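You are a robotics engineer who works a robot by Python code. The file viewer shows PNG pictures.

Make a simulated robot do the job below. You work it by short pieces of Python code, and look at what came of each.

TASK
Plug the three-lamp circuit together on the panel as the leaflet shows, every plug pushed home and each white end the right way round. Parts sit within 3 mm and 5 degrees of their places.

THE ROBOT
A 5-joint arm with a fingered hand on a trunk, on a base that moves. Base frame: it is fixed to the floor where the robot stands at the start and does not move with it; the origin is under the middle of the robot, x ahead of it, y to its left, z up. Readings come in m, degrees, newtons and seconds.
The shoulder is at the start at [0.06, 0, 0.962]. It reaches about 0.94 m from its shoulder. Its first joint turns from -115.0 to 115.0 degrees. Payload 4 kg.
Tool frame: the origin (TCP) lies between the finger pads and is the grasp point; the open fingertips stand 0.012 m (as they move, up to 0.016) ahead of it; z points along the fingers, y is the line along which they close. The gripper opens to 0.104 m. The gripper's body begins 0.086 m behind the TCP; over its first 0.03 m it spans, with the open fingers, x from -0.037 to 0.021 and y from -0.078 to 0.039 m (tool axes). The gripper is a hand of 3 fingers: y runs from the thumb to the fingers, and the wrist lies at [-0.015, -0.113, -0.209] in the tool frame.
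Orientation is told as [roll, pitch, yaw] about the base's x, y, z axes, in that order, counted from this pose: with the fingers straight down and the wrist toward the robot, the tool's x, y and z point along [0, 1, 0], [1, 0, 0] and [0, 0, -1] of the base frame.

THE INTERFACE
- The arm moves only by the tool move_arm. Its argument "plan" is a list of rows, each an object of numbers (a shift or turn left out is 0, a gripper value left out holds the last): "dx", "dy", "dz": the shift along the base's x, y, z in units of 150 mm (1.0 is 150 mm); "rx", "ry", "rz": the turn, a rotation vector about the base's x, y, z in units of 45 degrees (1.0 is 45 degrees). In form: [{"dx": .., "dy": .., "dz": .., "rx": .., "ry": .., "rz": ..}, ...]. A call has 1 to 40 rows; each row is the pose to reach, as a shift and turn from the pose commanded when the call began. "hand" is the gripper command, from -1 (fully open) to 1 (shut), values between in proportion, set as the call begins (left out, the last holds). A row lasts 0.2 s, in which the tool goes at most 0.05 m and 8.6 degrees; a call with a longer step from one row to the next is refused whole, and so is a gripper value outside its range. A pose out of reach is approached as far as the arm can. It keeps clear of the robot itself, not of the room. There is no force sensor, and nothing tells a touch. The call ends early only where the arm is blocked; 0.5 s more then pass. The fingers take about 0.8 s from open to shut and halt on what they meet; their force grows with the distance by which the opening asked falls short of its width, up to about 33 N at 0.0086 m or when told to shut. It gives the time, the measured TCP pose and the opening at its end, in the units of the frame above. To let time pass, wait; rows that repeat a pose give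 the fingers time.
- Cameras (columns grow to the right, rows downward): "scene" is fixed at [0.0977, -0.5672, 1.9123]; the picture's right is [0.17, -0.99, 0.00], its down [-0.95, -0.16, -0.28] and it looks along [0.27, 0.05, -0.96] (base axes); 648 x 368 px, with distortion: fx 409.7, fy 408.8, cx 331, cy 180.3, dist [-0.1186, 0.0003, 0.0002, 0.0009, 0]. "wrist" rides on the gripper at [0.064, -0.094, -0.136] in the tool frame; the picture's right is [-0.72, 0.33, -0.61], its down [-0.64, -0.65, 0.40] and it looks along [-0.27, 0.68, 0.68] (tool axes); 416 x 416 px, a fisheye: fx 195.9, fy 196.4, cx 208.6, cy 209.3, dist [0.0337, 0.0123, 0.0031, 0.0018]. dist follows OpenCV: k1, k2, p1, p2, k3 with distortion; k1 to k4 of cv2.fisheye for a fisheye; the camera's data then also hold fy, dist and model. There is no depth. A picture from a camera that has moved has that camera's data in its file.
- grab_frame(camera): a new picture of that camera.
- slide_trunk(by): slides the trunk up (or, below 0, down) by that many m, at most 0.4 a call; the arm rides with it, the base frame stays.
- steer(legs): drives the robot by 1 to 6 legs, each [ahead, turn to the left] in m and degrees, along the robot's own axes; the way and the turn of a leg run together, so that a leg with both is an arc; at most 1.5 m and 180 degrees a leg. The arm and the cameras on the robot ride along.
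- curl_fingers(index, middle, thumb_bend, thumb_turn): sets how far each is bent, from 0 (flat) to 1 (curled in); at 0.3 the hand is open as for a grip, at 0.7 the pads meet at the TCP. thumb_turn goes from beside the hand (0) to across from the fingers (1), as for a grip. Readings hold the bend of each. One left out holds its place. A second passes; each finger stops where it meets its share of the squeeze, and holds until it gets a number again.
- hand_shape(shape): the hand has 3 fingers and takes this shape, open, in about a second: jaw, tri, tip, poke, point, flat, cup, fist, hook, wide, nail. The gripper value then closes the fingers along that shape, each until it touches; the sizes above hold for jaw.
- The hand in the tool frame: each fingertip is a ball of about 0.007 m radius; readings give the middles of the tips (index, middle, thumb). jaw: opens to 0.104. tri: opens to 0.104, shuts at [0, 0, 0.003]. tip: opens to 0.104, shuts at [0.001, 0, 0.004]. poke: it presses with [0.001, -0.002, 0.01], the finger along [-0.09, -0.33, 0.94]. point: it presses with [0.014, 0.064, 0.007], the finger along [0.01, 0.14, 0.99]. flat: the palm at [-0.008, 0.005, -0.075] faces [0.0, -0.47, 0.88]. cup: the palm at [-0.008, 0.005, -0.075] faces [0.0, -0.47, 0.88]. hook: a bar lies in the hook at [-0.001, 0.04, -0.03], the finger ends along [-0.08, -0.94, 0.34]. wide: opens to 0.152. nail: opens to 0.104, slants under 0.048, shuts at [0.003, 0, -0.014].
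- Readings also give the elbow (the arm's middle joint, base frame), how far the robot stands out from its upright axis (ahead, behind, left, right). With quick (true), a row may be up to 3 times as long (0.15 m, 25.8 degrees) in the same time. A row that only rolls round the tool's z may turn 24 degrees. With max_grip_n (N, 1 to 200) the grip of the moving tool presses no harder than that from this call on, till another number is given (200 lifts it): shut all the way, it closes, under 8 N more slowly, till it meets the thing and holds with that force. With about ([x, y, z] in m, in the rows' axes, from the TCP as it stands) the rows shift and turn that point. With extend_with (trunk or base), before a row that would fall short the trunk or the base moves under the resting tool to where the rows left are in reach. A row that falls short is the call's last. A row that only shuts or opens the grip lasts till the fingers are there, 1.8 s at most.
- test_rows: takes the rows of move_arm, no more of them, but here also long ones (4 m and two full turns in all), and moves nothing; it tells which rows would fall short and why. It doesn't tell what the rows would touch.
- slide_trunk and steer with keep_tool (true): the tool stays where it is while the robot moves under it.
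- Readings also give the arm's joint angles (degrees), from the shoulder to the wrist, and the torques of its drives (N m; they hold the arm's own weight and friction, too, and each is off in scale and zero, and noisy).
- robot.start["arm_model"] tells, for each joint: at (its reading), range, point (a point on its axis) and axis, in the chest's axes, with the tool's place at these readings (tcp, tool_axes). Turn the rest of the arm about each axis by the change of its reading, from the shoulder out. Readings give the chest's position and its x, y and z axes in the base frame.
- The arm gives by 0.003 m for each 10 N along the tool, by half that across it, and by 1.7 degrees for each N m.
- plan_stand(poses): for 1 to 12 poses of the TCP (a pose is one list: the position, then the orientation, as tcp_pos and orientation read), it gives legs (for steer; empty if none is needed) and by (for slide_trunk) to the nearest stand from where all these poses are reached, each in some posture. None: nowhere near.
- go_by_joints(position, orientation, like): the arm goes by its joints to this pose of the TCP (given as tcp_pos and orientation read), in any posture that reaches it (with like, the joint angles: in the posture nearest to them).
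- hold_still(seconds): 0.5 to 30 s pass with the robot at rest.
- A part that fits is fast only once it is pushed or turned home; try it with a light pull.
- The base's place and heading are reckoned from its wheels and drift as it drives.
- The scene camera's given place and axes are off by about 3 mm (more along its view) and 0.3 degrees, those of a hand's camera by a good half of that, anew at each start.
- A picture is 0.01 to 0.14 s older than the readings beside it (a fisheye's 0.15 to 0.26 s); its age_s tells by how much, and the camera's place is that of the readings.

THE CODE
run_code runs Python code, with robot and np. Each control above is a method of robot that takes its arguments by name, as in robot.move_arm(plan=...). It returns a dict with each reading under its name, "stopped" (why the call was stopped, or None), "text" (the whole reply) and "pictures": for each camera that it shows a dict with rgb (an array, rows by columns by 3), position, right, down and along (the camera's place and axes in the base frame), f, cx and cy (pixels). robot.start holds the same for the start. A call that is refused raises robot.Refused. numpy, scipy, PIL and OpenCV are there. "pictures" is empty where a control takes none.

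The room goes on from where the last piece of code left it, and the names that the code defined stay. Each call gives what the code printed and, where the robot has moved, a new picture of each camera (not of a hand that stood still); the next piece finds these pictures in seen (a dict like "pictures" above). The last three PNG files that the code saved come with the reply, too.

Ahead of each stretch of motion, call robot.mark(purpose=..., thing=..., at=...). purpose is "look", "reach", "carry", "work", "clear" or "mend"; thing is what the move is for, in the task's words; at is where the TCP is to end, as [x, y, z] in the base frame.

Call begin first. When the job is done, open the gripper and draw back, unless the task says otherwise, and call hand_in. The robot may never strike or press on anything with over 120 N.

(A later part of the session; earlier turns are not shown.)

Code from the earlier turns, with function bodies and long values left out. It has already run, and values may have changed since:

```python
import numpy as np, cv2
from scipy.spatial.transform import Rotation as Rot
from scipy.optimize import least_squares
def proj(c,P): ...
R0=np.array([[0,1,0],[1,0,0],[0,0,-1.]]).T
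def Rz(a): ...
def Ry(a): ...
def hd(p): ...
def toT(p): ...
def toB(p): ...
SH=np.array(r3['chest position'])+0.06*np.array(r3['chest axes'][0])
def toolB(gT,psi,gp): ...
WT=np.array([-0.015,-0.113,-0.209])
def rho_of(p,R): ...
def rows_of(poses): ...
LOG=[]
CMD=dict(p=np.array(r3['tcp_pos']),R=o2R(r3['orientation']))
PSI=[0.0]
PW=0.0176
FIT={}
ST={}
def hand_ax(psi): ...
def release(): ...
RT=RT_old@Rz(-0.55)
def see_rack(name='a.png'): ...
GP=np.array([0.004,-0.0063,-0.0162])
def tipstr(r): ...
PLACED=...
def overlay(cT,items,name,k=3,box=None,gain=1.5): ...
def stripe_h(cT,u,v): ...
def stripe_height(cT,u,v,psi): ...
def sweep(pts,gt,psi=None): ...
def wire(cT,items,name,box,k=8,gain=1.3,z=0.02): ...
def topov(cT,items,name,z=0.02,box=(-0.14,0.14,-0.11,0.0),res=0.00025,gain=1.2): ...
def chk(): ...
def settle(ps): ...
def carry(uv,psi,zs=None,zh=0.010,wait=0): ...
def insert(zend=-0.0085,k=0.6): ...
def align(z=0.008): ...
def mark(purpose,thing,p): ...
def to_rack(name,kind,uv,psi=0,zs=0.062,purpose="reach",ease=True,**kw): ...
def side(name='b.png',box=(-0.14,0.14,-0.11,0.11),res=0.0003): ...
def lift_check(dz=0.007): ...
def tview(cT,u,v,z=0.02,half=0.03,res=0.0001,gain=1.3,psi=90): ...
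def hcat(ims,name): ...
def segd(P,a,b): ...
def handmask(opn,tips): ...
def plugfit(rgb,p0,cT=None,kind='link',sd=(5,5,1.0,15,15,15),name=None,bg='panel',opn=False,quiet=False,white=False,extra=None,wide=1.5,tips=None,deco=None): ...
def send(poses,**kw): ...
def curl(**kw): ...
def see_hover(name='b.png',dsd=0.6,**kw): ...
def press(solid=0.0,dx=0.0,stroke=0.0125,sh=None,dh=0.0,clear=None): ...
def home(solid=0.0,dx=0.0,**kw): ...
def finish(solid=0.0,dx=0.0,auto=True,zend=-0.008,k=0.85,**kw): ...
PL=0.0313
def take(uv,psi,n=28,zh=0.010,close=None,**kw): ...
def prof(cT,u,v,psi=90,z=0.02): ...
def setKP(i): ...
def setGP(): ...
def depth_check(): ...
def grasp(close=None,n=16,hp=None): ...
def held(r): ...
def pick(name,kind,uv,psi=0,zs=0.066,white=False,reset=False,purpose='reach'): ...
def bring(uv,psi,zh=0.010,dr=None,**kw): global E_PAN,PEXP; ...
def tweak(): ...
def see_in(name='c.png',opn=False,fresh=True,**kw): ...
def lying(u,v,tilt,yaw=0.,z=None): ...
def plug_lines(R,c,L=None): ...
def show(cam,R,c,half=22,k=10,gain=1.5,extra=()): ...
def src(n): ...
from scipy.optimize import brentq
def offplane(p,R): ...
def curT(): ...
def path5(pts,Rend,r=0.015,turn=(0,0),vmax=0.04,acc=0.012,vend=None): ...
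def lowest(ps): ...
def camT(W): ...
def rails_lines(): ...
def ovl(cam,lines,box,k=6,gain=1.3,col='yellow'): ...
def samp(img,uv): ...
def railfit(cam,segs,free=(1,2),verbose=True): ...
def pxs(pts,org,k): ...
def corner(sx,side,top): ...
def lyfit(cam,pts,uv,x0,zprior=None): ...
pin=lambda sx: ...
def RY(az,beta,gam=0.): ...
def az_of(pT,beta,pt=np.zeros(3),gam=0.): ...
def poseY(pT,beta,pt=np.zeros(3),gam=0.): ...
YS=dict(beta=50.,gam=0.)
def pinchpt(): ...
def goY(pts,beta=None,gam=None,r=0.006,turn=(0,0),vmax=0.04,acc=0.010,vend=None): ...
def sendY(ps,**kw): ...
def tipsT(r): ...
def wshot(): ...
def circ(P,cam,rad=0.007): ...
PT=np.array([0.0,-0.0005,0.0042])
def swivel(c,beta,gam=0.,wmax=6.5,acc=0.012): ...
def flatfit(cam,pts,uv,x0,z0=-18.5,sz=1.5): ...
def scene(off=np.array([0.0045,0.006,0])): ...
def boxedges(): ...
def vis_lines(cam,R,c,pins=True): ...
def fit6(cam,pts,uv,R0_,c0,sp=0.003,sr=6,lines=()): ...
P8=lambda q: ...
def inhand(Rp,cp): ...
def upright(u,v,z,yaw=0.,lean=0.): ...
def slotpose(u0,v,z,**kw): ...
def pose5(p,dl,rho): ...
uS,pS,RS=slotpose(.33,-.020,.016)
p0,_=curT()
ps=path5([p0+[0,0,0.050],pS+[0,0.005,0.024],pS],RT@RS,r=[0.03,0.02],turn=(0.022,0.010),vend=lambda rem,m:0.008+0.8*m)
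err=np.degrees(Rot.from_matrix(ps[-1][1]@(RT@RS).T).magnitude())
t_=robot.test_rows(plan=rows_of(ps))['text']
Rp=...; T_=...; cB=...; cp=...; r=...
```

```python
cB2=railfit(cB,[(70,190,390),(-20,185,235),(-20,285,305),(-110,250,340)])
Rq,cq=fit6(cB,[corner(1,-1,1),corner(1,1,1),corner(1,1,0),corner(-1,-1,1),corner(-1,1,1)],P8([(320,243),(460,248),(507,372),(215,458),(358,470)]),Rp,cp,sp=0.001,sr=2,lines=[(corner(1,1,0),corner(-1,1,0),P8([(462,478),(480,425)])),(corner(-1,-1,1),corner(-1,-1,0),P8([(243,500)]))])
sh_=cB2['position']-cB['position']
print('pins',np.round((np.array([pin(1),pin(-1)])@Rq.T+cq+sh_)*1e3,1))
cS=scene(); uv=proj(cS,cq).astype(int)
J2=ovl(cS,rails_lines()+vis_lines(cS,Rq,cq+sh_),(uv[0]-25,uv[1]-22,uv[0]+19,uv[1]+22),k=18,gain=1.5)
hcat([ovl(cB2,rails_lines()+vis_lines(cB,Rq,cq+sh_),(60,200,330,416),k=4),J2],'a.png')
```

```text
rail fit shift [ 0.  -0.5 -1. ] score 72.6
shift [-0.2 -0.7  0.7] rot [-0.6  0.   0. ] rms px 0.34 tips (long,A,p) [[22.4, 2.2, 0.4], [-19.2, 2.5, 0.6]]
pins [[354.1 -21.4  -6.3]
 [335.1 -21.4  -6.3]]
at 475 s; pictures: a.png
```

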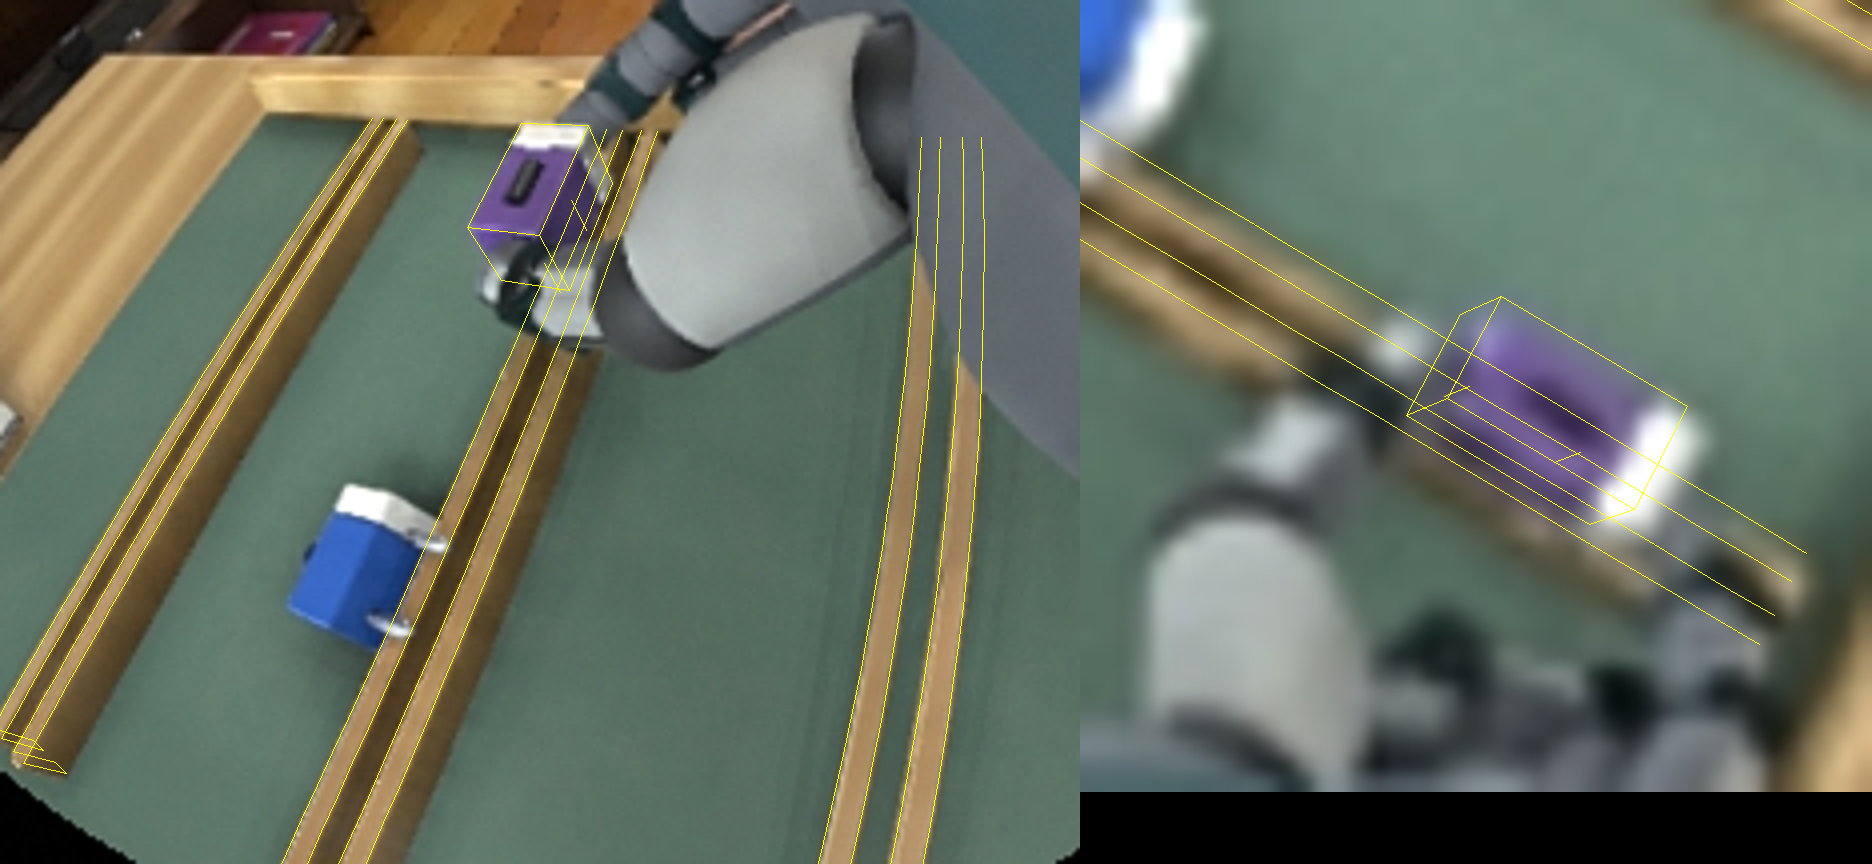

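```python
def shiftY(offs,**kw):
    p0,_=curT(); d,rh,_=rho_of(CMD['p'],CMD['R']); R0_=CMD['R']; out=[]
    for o in offs:
        p=toB(p0+np.array(o)*1e-3); R=pose5(p,d,rh)
        out.append((p+(R0_-R)@YS['ch'],R))
    return out
tq0=np.array(r['joint torques'])
ps=shiftY([(0,0.7,-2),(0,1,-5.5),(0,1,-9),(0,1,-12.5),(0,1,-15.5)])
r=send(settle(ps)); T_=tipsT(r); print(r['grip_width'],r['fingertips'],np.round(np.array(r['joint torques'])-tq0,2))
cB=wshot(); p,R=curT(); Rp,cp=R@YS['Rh'],p+R@YS['ch']; print(cp)
hcat([ovl(cB,[],(150,200,250,300),k=8),ovl(cB,rails_lines()+vis_lines(cB,Rp,cp),(150,200,250,300),k=8)],'a.png')
```

```text
t 476.6 rows 7 read-cmd mm [0.3 1.6 5. ] deg [ 0.04 -0.31  0.17] j [45.9, 27.8, 0.0, 133.7, 0.0, -47.1, 67.9]
0.0291 [[0.0, 0.0195, 0.0043], [-0.007, -0.0028, -0.0586], [0.0008, -0.0214, 0.0028]] [-0.09 -0.83  0.02  0.43 -0.02  0.02  0.03]
[ 0.3448 -0.019   0.0005]
at 477 s; pictures: scene, wrist, a.png
```

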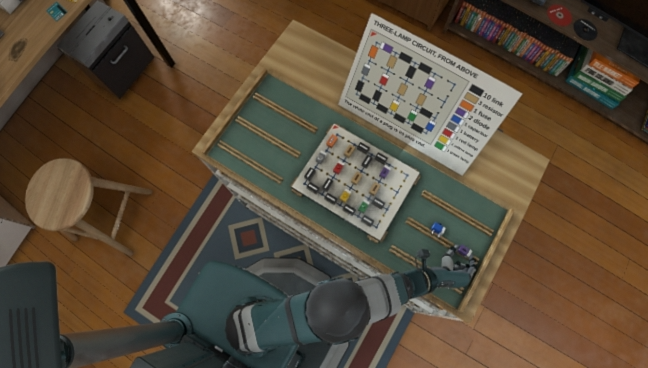

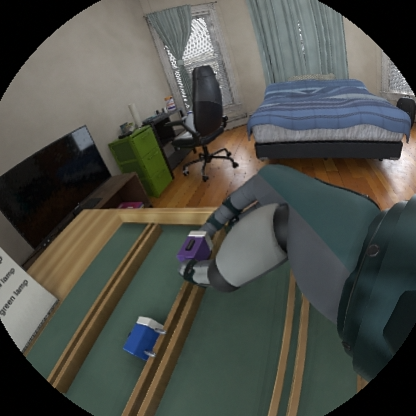

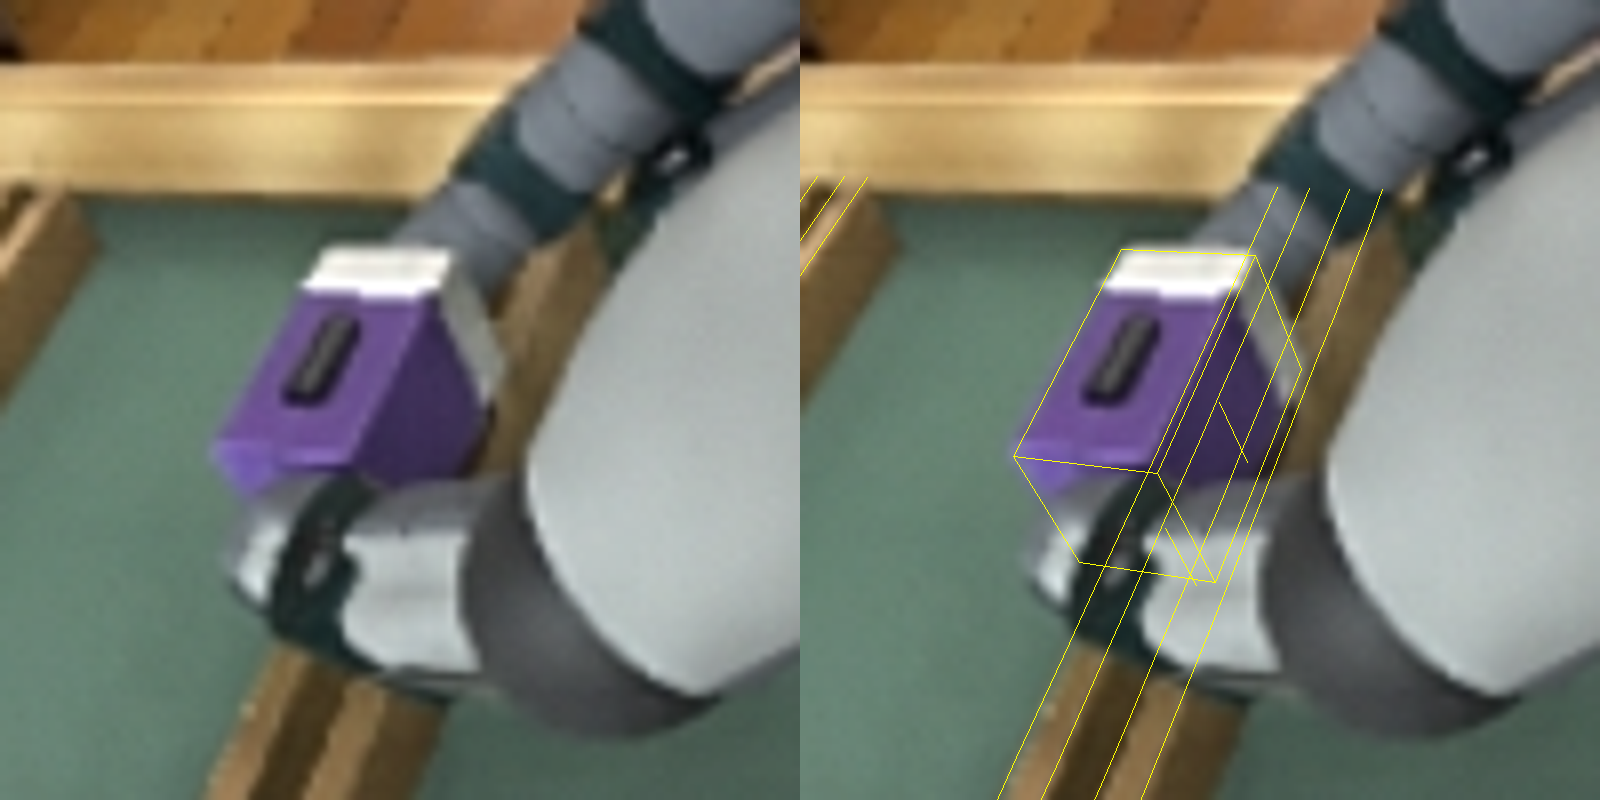

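```python
p0,R_=curT(); pE=p0+[0,-0.012,0.040]
mark('mend','diode (let go in the rack)',toB(pE))
r=send([(CMD['p'],CMD['R'])],hand=0.22); print(r['grip_width'])
c1=wshot()
d_,rh_,_=rho_of(CMD['p'],CMD['R'])
ps=path5([p0+[0,-0.004,0.014],pE],pose5(toB(pE),d_-8,rh_-6),r=0.01,turn=(0.012,0))
r=send(settle(ps)); cB=wshot()
Ru,cu=np.diag([1.,-1,-1]),np.array([.3448,-.020,-.002])
hcat([ovl(c1,[],(150,200,250,300),k=8),ovl(cB,vis_lines(cB,Ru,cu,False),(150,230,250,330),k=8)],'a.png')
```

```text
t 477.9 rows 1 read-cmd mm [0.4 1.7 4.8] deg [ 0.04 -0.31  0.17] j [45.9, 27.8, 0.0, 133.7, 0.0, -47.1, 68.0]
0.0398
t 479.5 rows 7 read-cmd mm [0.4 0.5 3.2] deg [-0.04 -0.21  0.25] j [46.6, 17.1, 0.0, 133.3, 0.0, -27.8, 74.0]
at 480 s; pictures: scene, wrist, a.png
```

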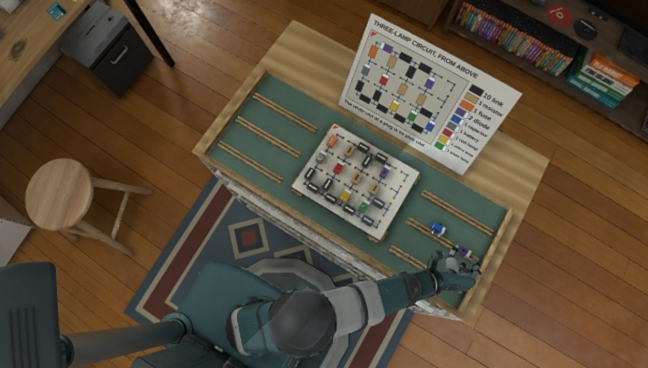

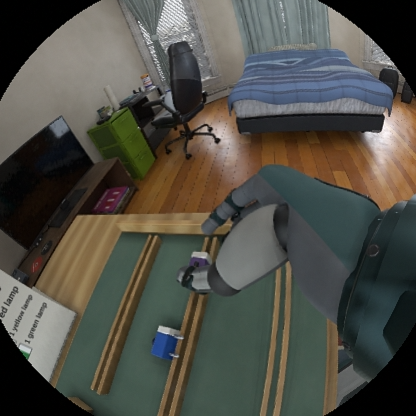

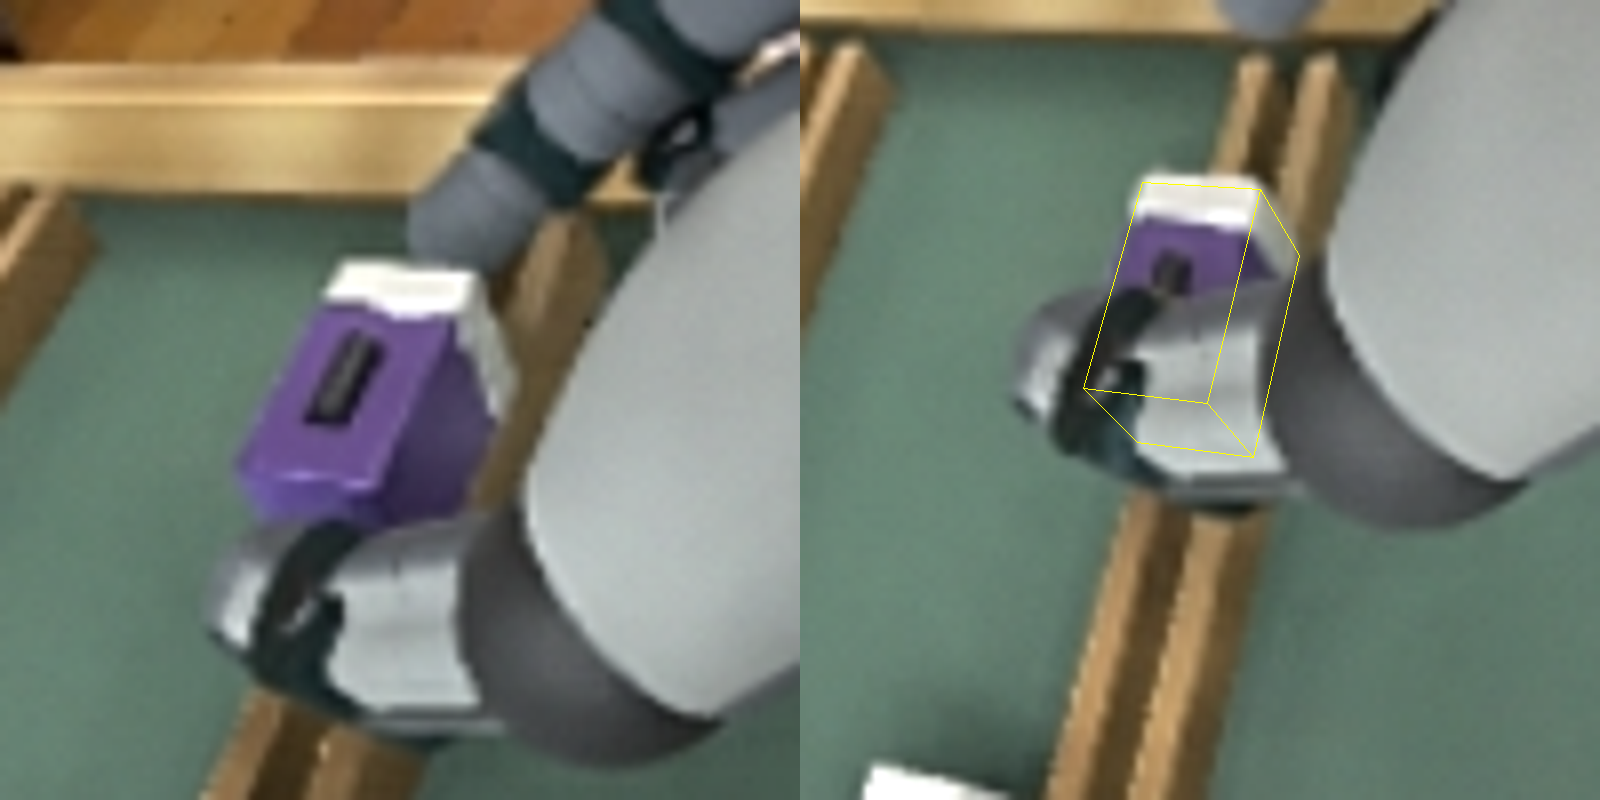

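```python
exec(src('see_rack').replace("white=(ST['psi0']==180)","white=ST.get('white',False)"))
def repick(name,kind,uv,psi,white):
    GP[1],GP[2]=-0.0063,-0.016
    ST.clear(); ST.update(name=name,kind=kind,src=np.array([uv[0]*1e-3,uv[1]*1e-3,0.008]),psi0=psi,white=white)
    t=ST['src']+hand_ax(psi)[1]*0.0025; pH,RH=toolB(t+[0,0,0.030],psi,GP); pH=toT(pH)
    ps=path5([pH+[0,0,0.022],pH],RH,r=0.012,turn=(0,0.006)); lowest(ps[::3]+ps[-1:])
    t_=robot.test_rows(plan=rows_of(ps))['text']; print(t_); assert t_.startswith('every row')
    mark('reach',name,toolB(t,psi,GP)[0])
    robot.hand_shape(shape='nail')
    r=send(ps,hand=0.9,max_grip_n=10); PSI[0]=psi; print(r['grip_width'],tipstr(r))
    r=send([(CMD['p'],CMD['R'])],hand=0.97,max_grip_n=2.5); print('shut',r['grip_width'],tipstr(r),r['bend'])
    r=curl(thumb_bend=0.47,thumb_turn=0.99); ST['tips0']=hd(r['fingertips']); print('open',r['grip_width'],tipstr(r),r['bend'])
    p=see_rack()
    ok=FIT['rms']<10.5 and np.linalg.norm((ST['src']-ST['srcC'])[:2])<0.005
    i=ST['tips0'][0]*1e3; okf=10.0<i[1]<13.4 and -12<i[2]<-6.3
    print('rack ok',ok,'fingers ok',okf); return ok and okf
print(src('plugfit')[:1500]); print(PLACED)
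```

```text
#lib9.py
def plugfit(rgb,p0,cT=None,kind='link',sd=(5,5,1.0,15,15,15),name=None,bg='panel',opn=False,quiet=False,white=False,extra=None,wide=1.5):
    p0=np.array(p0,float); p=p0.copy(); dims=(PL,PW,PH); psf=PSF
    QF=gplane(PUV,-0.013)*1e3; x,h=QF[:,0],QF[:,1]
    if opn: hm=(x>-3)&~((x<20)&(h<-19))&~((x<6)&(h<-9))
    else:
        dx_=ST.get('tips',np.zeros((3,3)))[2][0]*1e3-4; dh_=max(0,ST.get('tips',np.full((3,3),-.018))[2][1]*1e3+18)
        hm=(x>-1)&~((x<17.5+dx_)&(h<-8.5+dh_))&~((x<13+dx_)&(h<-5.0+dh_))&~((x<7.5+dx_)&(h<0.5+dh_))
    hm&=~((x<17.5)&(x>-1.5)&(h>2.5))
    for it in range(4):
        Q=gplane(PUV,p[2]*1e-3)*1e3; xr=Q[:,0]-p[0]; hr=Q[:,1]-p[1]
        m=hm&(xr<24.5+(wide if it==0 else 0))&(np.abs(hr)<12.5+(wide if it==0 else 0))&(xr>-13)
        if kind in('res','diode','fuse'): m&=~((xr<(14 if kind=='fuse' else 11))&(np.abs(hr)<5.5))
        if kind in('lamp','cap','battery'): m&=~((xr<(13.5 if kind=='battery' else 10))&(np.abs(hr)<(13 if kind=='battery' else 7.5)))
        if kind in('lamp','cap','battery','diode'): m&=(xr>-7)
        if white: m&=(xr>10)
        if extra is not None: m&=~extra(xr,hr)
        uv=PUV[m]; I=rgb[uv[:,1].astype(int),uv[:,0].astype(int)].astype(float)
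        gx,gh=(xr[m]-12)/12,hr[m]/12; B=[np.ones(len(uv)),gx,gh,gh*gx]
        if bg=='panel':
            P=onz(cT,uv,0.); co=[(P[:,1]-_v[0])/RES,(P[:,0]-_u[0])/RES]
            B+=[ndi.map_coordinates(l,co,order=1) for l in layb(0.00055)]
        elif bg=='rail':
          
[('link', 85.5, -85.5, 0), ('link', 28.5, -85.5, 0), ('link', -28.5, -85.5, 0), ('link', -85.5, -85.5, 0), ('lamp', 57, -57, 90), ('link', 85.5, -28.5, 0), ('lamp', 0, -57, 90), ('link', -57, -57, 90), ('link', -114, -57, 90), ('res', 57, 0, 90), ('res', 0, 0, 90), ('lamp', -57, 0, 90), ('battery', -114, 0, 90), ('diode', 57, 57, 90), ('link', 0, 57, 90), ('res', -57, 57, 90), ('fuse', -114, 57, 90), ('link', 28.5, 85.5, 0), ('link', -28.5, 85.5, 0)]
at 480 s; pictures: none, as the robot has not moved
```

```python
ok=repick('diode','diode',(345,-20),-180,True)
```

```text
[347. -37.  43.] body [ 380. -132.   56.] cam [ 269. -103.  187.] wrist [ 236. -206.  168.] dl,rho [ 56.4 -75.3]
[344. -32.  42.] body [ 366. -131.   50.] cam [300. -87. 205.] wrist [ 250. -184.  200.] dl,rho [ 44.5 -88.9]
[342. -30.  39.] body [ 342. -130.   50.] cam [343. -66. 212.] wrist [ 274. -148.  234.] dl,rho [  28.2 -107.5]
[341. -29.  34.] body [ 318. -124.   62.] cam [382. -48. 205.] wrist [ 303. -103.  257.] dl,rho [  11.9 -126.2]
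[341. -29.  28.] body [ 304. -112.   73.] cam [405. -36. 193.] wrist [326. -64. 263.] dl,rho [  -0.  -139.8]
[341. -29.  22.] body [ 304. -112.   67.] cam [405. -36. 187.] wrist [326. -64. 257.] dl,rho [  -0.  -139.8]
every row is in reach
fingertips at the last pose, as now bent (base frame): [[0.248, -0.876, 0.827], [0.246, -0.866, 0.886], [0.288, -0.892, 0.86]]
t 483.7 rows 14 read-cmd mm [-0.7  1.5  4.5] deg [-0.    0.08  0.16] j [42.7, 28.5, 0.0, 95.1, 0.0, 56.5, 139.7]
0.0054 [[4.5, 16.6, -4.7], [2.6, 0.3, -18.4]]
t 484.6 rows 1 read-cmd mm [0.4 2.5 3.2] deg [ 0.  -0.   0.3] j [42.7, 28.6, 0.0, 94.9, 0.0, 56.5, 139.6]
shut 0.0 [[4.3, 12.5, -7.9], [3.3, 3.0, -16.6]] [0.76, 0.95, 0.51, 1.0]
open 0.0049 [[3.8, 12.2, -8.9], [3.0, -7.2, -15.5]] [0.76, 0.96, 0.5, 1.0]
plug [ 7.46 -8.59 13.92  0.31  0.91  2.42] rms 8.2 tip [ 7.98 -8.75 45.92]
plug minus expected [ 3.46  0.21 -0.08  0.31  0.91  2.42]
e by plug [-3.46  0.21 -0.08]
rack ok True fingers ok True
at 486 s; pictures: scene, wrist, a.png
```

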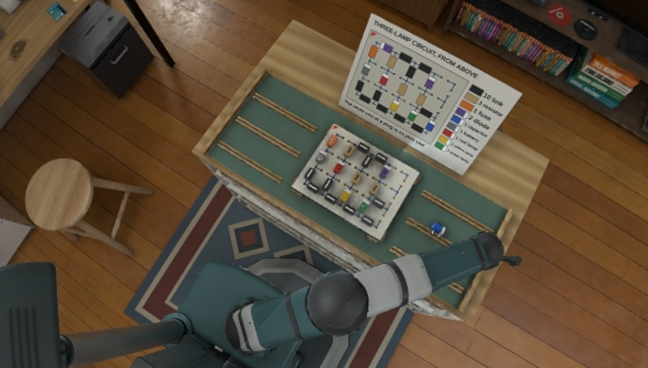

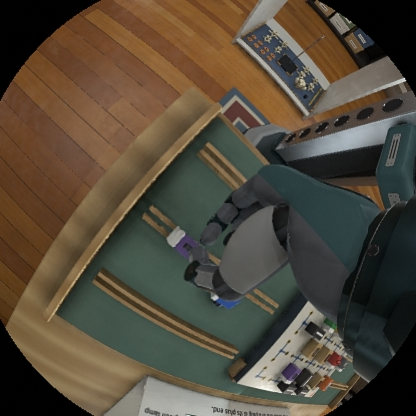

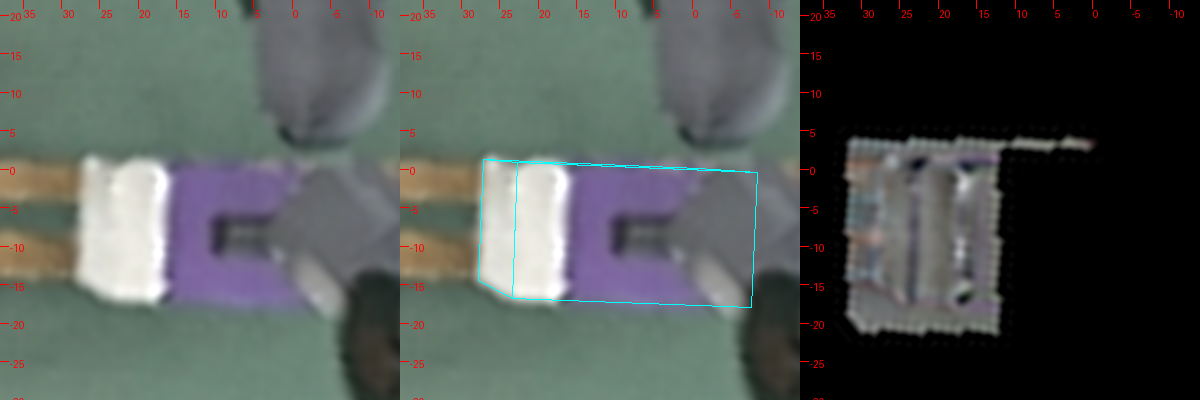

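```python
r=grasp(close=0.652)
if r is not None:
    r=lift_check(); okh=held(r)
```

```text
t 487.4 rows 5 read-cmd mm [0.5 0.7 3.4] deg [-0.   0.   0.3] j [43.0, 30.2, 0.0, 94.7, 0.0, 55.1, 139.4]
part 0.0297 [[3.8, 12.2, -8.9], [2.0, -31.2, -20.0]] [0.76, 0.96, 0.39, 1.0]
t 488.5 rows 3 read-cmd mm [0.4 1.2 2.8] deg [-0.   0.   0.3] j [42.9, 31.9, 0.0, 95.2, 0.0, 53.0, 139.5]
down 0.0299 [[3.8, 12.2, -8.9], [2.0, -31.2, -20.0]] [0.76, 0.96, 0.41, 1.0]
grip 0.652 0.018 [[4.6, 13.2, -8.4], [2.3, -19.8, -9.5]] [0.76, 0.96, 0.42, 1.0] [0.64, -16.77, -0.25, -4.17, -0.05, 0.18, 0.12]
t 490.8 rows 3 read-cmd mm [1.2 1.2 3.9] deg [-0.1 -0.   0.3] j [42.8, 31.4, 0.0, 94.7, 0.0, 54.0, 139.6]
lift 0.0175 [[3.5, 12.8, -6.9], [4.1, -19.8, -9.8]] [0.75, 0.96, 0.63, 1.0]
plug [  5.69  -3.92 -14.71   0.73  -0.12   2.22] rms 6.5 tip [ 5.63 -4.33 17.29]
index pushed 2.2 mm, index 7.8 thumb 4.9 below top held False
at 491 s; pictures: scene, wrist, c.png
```

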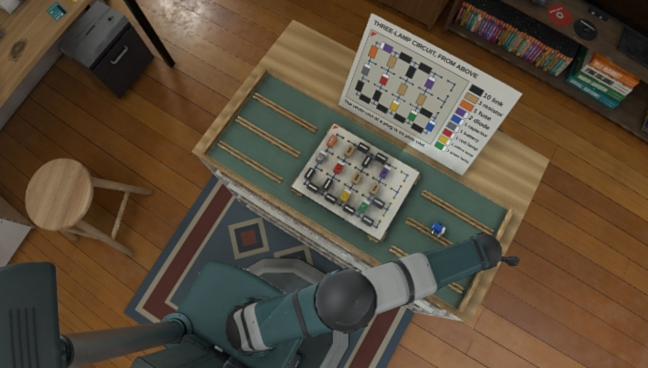

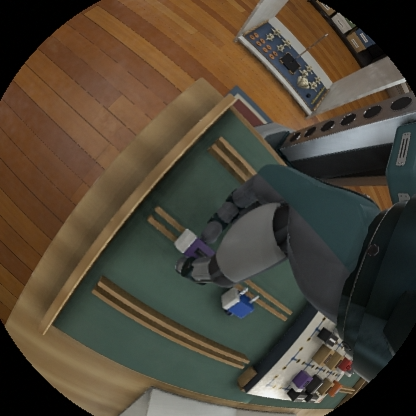

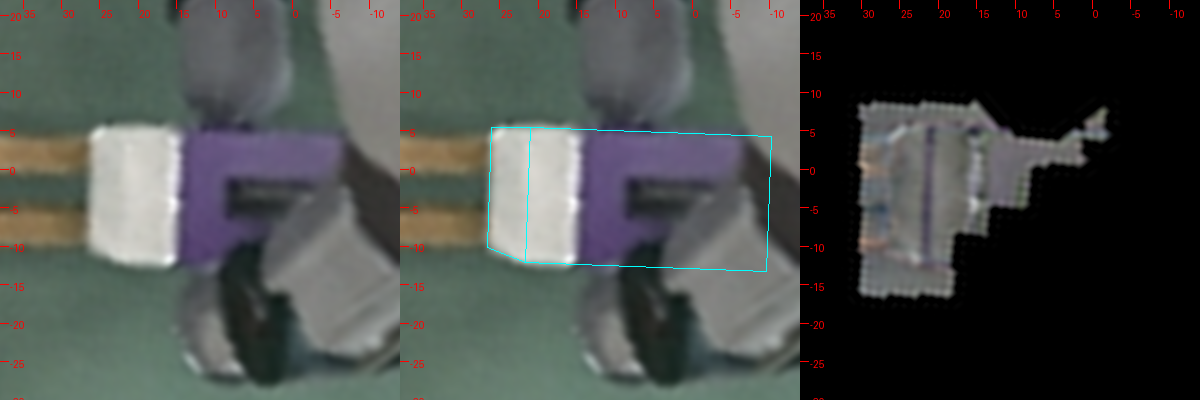

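```python
for k in range(len(LOG)-75,len(LOG)):
    p,R,r_=LOG[k]; pT=toT(p)*1e3
    if abs(pT[0])>170 and -3<pT[2]<3 and 0.012<r_['grip_width']<0.02:
        n=LOG[k+1][2] if k+1<len(LOG) else r_
        print(k,np.round(pT),'rest',tipstr(LOG[k-1][2])[0],'lift',r_['grip_width'],tipstr(r_),r_['bend'],'next',n['grip_width'],tipstr(n))
```

```text
125 [314.  72.   0.] rest [3.2, 14.8, -5.1] lift 0.0168 [[2.2, 15.7, -3.9], [3.3, -16.1, -10.1]] [0.74, 0.93, 0.48, 1.0] next 0.0322 [[3.0, 15.4, -5.1], [0.8, -29.4, -18.4]]
127 [315.  69.   0.] rest [3.0, 15.4, -5.1] lift 0.0153 [[2.6, 18.3, 0.6], [1.6, -11.4, -5.2]] [0.72, 0.93, 0.66, 1.0] next 0.0136 [[2.3, 15.6, -4.6], [1.4, -14.0, -7.2]]
133 [-254.  -17.   -3.] rest [4.8, 10.1, -13.7] lift 0.0186 [[6.1, 11.9, -13.6], [3.4, -21.8, -10.5]] [0.78, 0.99, 0.4, 1.0] next 0.0184 [[6.1, 11.9, -13.6], [3.4, -21.8, -10.5]]
140 [-257.  -18.   -0.] rest [4.7, 11.4, -8.2] lift 0.0168 [[2.1, 14.4, -4.3], [0.6, -16.9, -7.8]] [0.74, 0.96, 0.64, 1.0] next 0.0153 [[2.9, 14.4, -2.9], [-2.1, -14.0, -8.0]]
146 [-255.   72.   -2.] rest [3.1, 10.2, -9.1] lift 0.017 [[2.8, 14.3, -5.5], [0.3, -16.9, -8.6]] [0.75, 0.96, 0.62, 1.0] next 0.0149 [[3.4, 15.5, -1.7], [1.3, -14.3, -7.4]]
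152 [-309.   71.   -1.] rest [3.9, 11.7, -9.1] lift 0.017 [[3.0, 14.5, -2.8], [1.0, -16.1, -6.6]] [0.74, 0.96, 0.68, 1.0] next 0.0156 [[2.7, 15.4, -1.7], [2.7, -14.6, -4.2]]
160 [ 317. -107.   -0.] rest [4.3, 12.3, -8.7] lift 0.0164 [[2.6, 13.8, -3.7], [1.5, -17.3, -6.4]] [0.74, 0.96, 0.67, 1.0] next 0.015 [[3.1, 14.4, -3.3], [-0.4, -14.5, -7.8]]
166 [-363.  -19.   -0.] rest [4.1, 12.8, -8.0] lift 0.0162 [[3.1, 15.4, -1.7], [0.8, -14.9, -6.6]] [0.73, 0.96, 0.67, 1.0] next 0.015 [[3.9, 15.7, -0.8], [1.7, -14.3, -5.6]]
174 [-362. -109.   -1.] rest [3.3, 11.8, -8.4] lift 0.0174 [[3.0, 13.5, -5.3], [0.2, -17.8, -9.9]] [0.75, 0.96, 0.62, 1.0] next 0.0159 [[2.9, 14.5, -4.0], [7.5, -14.6, -8.6]]
198 [344. -24.  -1.] rest [3.8, 12.2, -8.9] lift 0.0175 [[3.5, 12.8, -6.9], [4.1, -19.8, -9.8]] [0.75, 0.96, 0.63, 1.0] next 0.0175 [[3.5, 12.8, -6.9], [4.1, -19.8, -9.8]]
at 491 s; pictures: none, as the robot has not moved
```

```python
r=robot.hold_still(seconds=0.5); print(r['grip_width'],tipstr(r),r['bend'])
Wg=robot.grab_frame(camera='wrist')['pictures']['wrist']
ST['pl']=plugfit(Wg['rgb'],ST['pl'],kind=ST['kind'],bg='rail',sd=(5,5,1.5,8,2,8),white=True,name='c.png',wide=2.25); okh=held(r)
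```

```text
0.0175 [[3.5, 12.8, -6.9], [2.9, -19.1, -9.4]] [0.75, 0.96, 0.63, 1.0]
plug [  5.37  -3.83 -14.47   0.6    0.46   0.87] rms 6.2 tip [ 5.63 -4.16 17.53]
index pushed 2.2 mm, index 7.6 thumb 5.1 below top held False
at 491 s; pictures: scene, wrist, c.png
```

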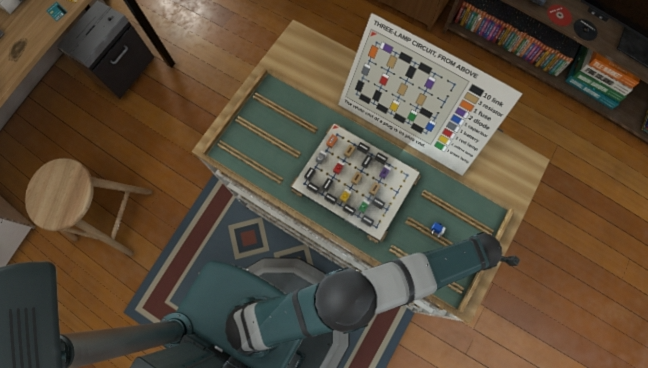

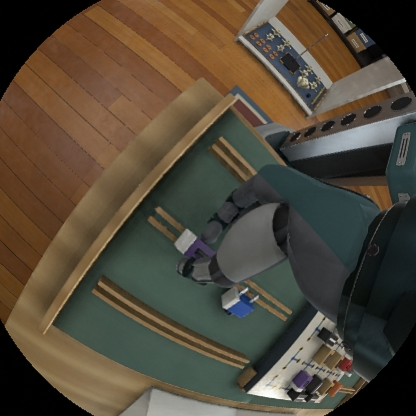

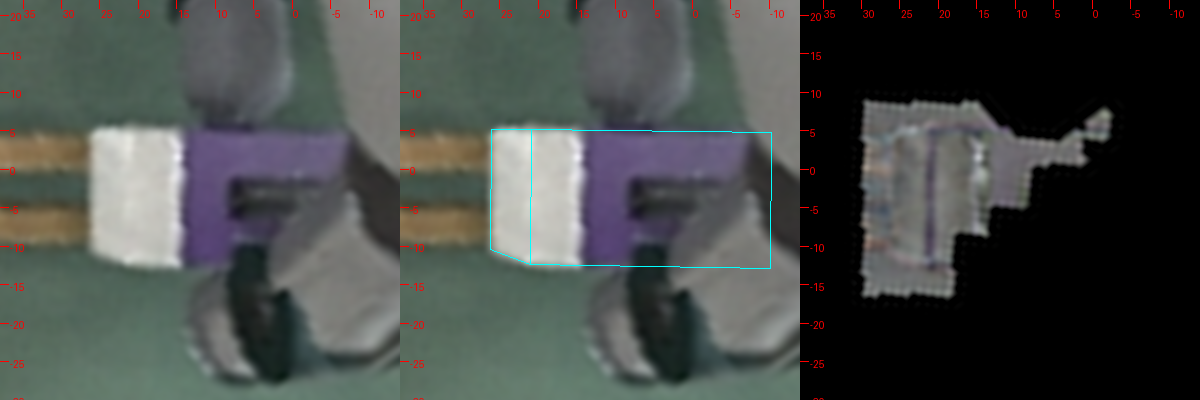

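```python
r=curl(thumb_bend=0.66); print(r['grip_width'],tipstr(r),r['bend'])
Wg=robot.grab_frame(camera='wrist')['pictures']['wrist']
ST['pl']=plugfit(Wg['rgb'],ST['pl'],kind=ST['kind'],bg='rail',sd=(5,5,1.5,8,2,8),white=True,name='c.png',wide=2.25); okh=held(r)
```

```text
0.0164 [[2.5, 15.9, -2.5], [0.7, -14.7, -6.8]] [0.74, 0.96, 0.67, 1.0]
plug [  4.71  -1.01 -13.54   6.39   2.49  -0.65] rms 7.4 tip [ 6.07 -4.58 18.23]
index pushed 7.5 mm, index 11.0 thumb 6.7 below top held True
at 492 s; pictures: scene, wrist, c.png
```

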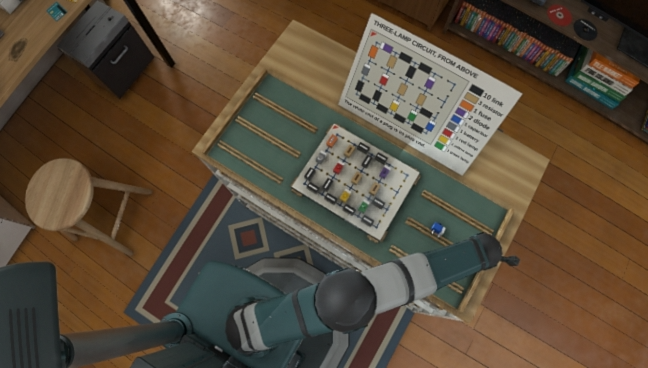

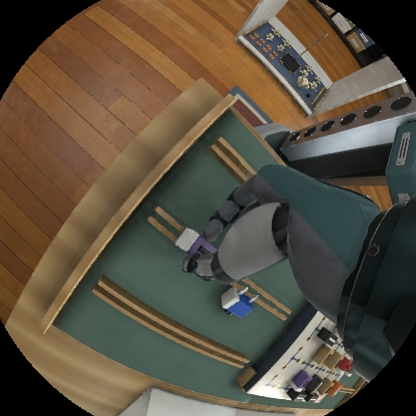

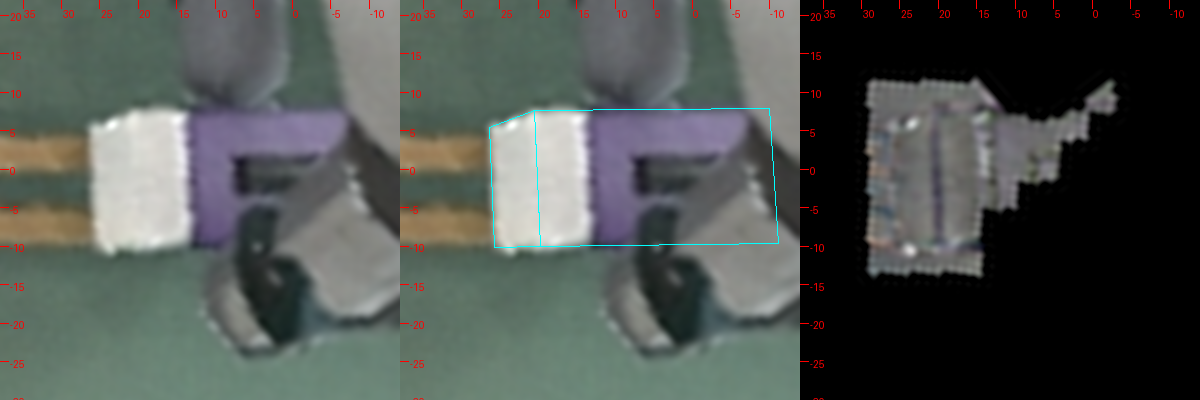

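```python
ok=bring((-85.5,85.5),0,zh=0.011,dr=6,zs=0.07)
```

```text
t 498.0 rows 29 read-cmd mm [0.3 0.1 3.1] deg [ 0.1 -0.   0.1] j [-3.4, 39.6, 0.0, 75.3, 0.0, 65.2, 6.1]
carry 0.0154 [[3.1, 15.6, -2.1], [0.6, -14.3, -6.6]] [0.27, -21.26, -0.14, -6.29, -0.05, -0.18, 0.05]
locate n 23 med px 0.08 dpos mm [-0.1  1.2 -0.4] drot [-0.15 -0.08  0.14] sd [0.19 0.32 0.31]
guess [  5.    1.3 -12.9   8.   -1.   -0.3]
plug [  5.42   0.01 -12.71  11.48  -1.35   0.94] rms 10.2 tip [ 4.72 -6.37 18.64]
top [ 0.44  5.44 41.68] tip [ 1.17 -1.02 10.35] yaw -1.00 tilt [  1.3 -11.6]
e [ 0.18  0.86 -0.32] dyaw 1.00
hover ok False
at 498 s; pictures: scene, wrist, b.png
```

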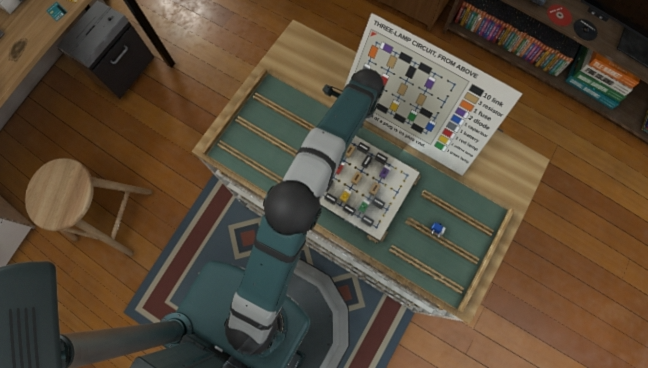

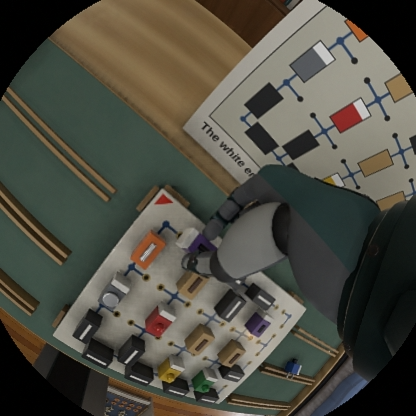

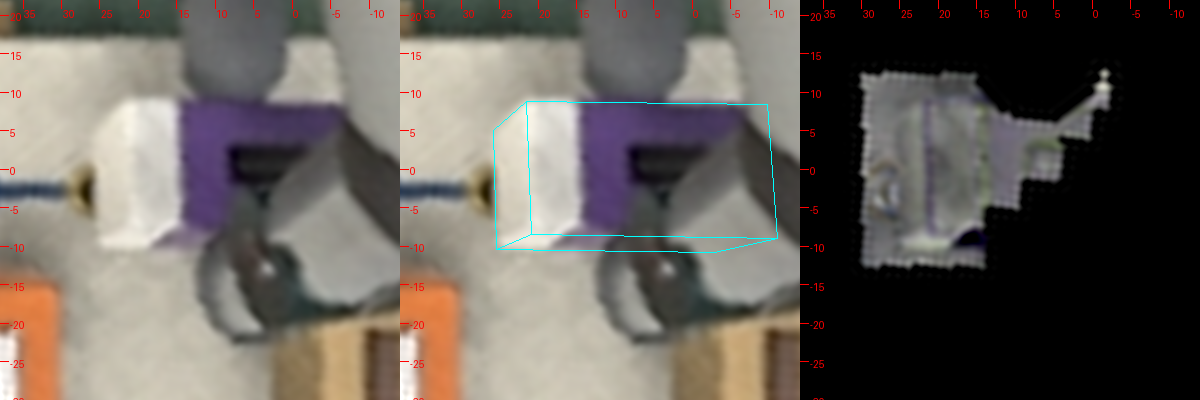

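```python
done=finish(0.002,k=0.9,stroke=0.014,zend=-0.0085,auto=False)
```

```text
t 500.3 rows 9 read-cmd mm [0.3 3.  5.3] deg [ 0.2   0.   -0.01] j [-3.5, 40.0, 0.0, 77.4, 0.0, 62.4, 5.2]
insert 0.0179 [[3.8, 14.9, -7.6], [1.0, -18.6, -8.6]] dtq [-0.6  2.6  0.   2.2  0.   0.9 -0. ]
locate n 22 med px 0.11 dpos mm [0.4 3.  2.5] drot [ 0.3  -0.02  0.03] sd [0.2  0.35 0.36]
plug [  4.25  -1.24 -11.89   2.52   2.4   -1.06] rms 8.0 tip [ 5.57 -2.66 20.05]
top [ 1.5   2.26 24.86] tip [ 0.2   0.99 -7.09] yaw 1.90 tilt [-2.3 -2.3]
hand e [0.53 3.95 2.48] [ 0.3  -0.02  0.03]
pins in True
at 500 s; pictures: scene, wrist, a.png
```

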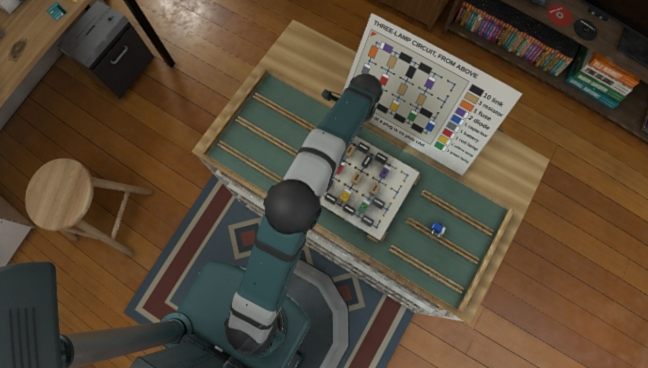

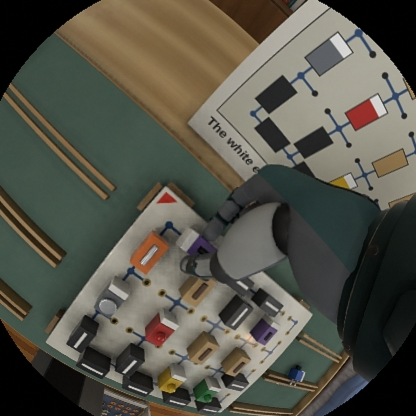

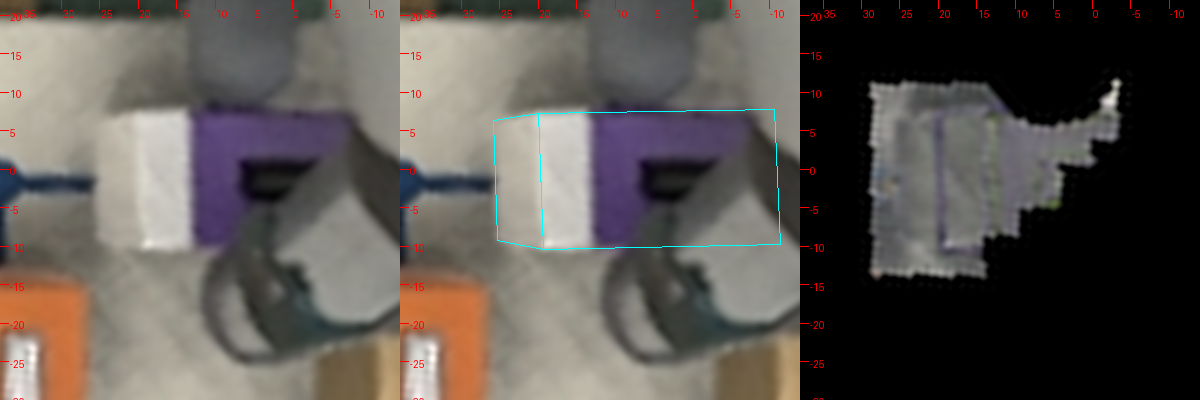

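```python
home(0.002,0.0,stroke=0.014)
```

```text
open 0.0389 [[3.8, 14.9, -7.6], [2.2, -37.2, -24.3]]
t 504.5 rows 12 read-cmd mm [-0.4  2.4  8.6] deg [1.   0.08 0.24] j [-3.7, 35.6, 0.0, 83.4, 0.0, 60.0, 6.0]
press [[5.3, 11.6, -13.9], [2.5, -31.6, -20.1]] dtq [ 1.4  9.9 -0.   5.2  0.   0.5 -0.1]
locate n 23 med px 0.10 dpos mm [-0.5 -0.5  1. ] drot [0.99 0.   0.16] sd [0.22 0.33 0.37]
plug [ 5.51 16.97  2.41 -2.07  0.14 -1.34] rms 6.3 tip [ 5.6  18.13 34.39]
top [ 0.41  0.1  18.41] tip [  0.32   1.81 -13.55] yaw 1.49 tilt [-0.2  3.1]
hand e [-0.6  3.7  5.3] [0.99 0.   0.16] KP [ 0.1  9.8 13.3] top z by parallax 19.9
at 504 s; pictures: scene, wrist, c.png
```

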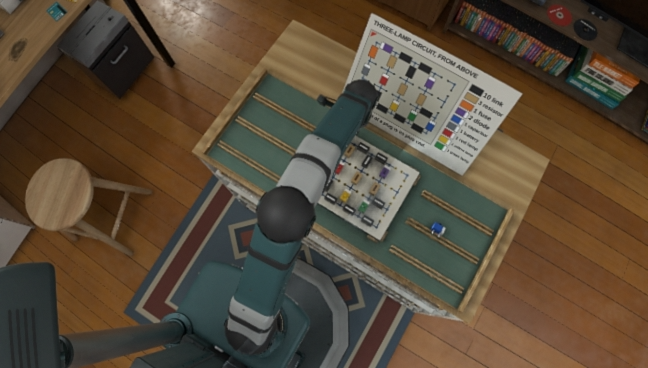

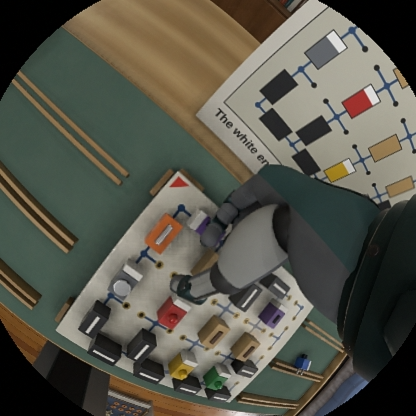

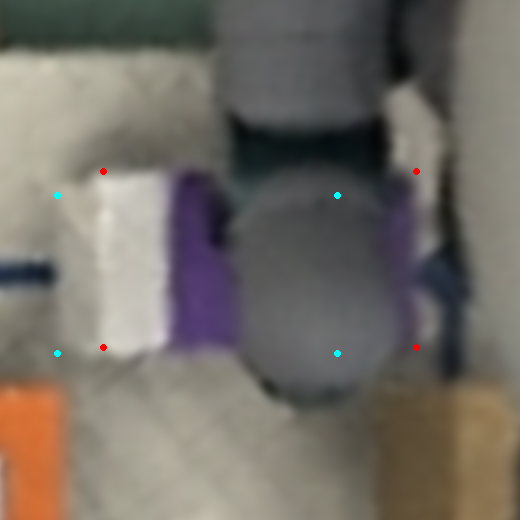

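```python
PLACED.append(('diode',-85.5,85.5,0))
ST.clear(); ST.update(name='capacitor (toppled)',mend=True)
gC=np.array([.2602,.0023,-.0108]); Rg=RY(az_of(gC,50,PT,4),50,4); A=gC-0.045*Rg[:,2]+[0,0,0.010]
pA,RA=poseY(A,50,PT,4); p0,_=curT(); A_=toT(pA)
ps=path5([p0+[0,0,0.055],A_+[-0.05,0,0.042],A_],RA,r=[0.02,0.04],turn=(0.06,0.01))
lowest(ps[::2]+ps[-1:]); t_=robot.test_rows(plan=rows_of(ps))['text']; print(t_)
if t_.startswith('every row'):
    mark('mend','capacitor (toppled)',poseY(gC,50,PT,4)[0])
    r=send(ps,max_grip_n=10); YS.update(beta=50.,gam=4.)
    r=robot.hand_shape(shape='tip'); cA=wshot()
    cA2=railfit(cA,[(70,180,390),(-20,180,205),(-20,300,340)])
    ovl(cA2,rails_lines()+vis_lines(cA2,*lying(260.5,0.6,23,0,z=-.0137)),(120,200,250,330),k=8).save('a.png')
    hcat([tview(cA2,-85.5,85.5,half=0.026,psi=0)],'c.png') if False else None
```

```text
[-79.  65.  23.] body [-42. 148.  68.] cam [-143.   72.  188.] wrist [-64. 101. 258.] dl,rho [ 0.  -6.3]
[-70.  62.  69.] body [-31. 144. 114.] cam [-134.   70.  234.] wrist [-54.  97. 304.] dl,rho [ 0.  -6.3]
[-12.  42.  71.] body [ 45. 107. 124.] cam [-72.  46. 238.] wrist [ 11.  45. 308.] dl,rho [  6.7 -13.6]
[33. 27. 71.] body [104.  68. 131.] cam [-25.  23. 239.] wrist [ 56.  -8. 306.] dl,rho [ 14.5 -21.9]
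[73. 14. 72.] body [152.  28. 134.] cam [ 17.  -2. 239.] wrist [ 88. -60. 297.] dl,rho [ 22.6 -30.5]
[112.   1.  72.] body [193. -14. 132.] cam [ 55. -28. 237.] wrist [ 112. -110.  283.] dl,rho [ 30.8 -39.3]
[153. -13.  72.] body [229. -55. 125.] cam [ 93. -56. 233.] wrist [ 130. -154.  262.] dl,rho [ 39.2 -48.3]
[198. -27.  71.] body [264. -93. 112.] cam [132. -85. 225.] wrist [ 147. -193.  235.] dl,rho [ 47.5 -57.1]
[248. -35.  48.] body [ 301. -117.   75.] cam [ 173. -104.  192.] wrist [ 168. -213.  184.] dl,rho [ 54.9 -65. ]
[268. -35.  31.] body [ 317. -120.   55.] cam [ 190. -105.  173.] wrist [ 180. -213.  161.] dl,rho [ 56.4 -66.6]
[268. -35.  31.] body [ 317. -120.   55.] cam [ 190. -105.  173.] wrist [ 180. -213.  161.] dl,rho [ 56.4 -66.6]
every row is in reach
fingertips at the last pose, as now bent (base frame): [[0.277, -0.812, 0.87], [0.245, -0.798, 0.881], [0.302, -0.779, 0.857]]
t 508.8 rows 19 read-cmd mm [ 0.4 -0.5  2.9] deg [ 0.13 -0.29  0.07] j [39.9, 13.2, 0.0, 141.1, 0.0, -30.9, 66.4]
rail fit shift [ 0.   -0.5  -1.25] score 51.9
at 510 s; pictures: scene, wrist, a.png
```

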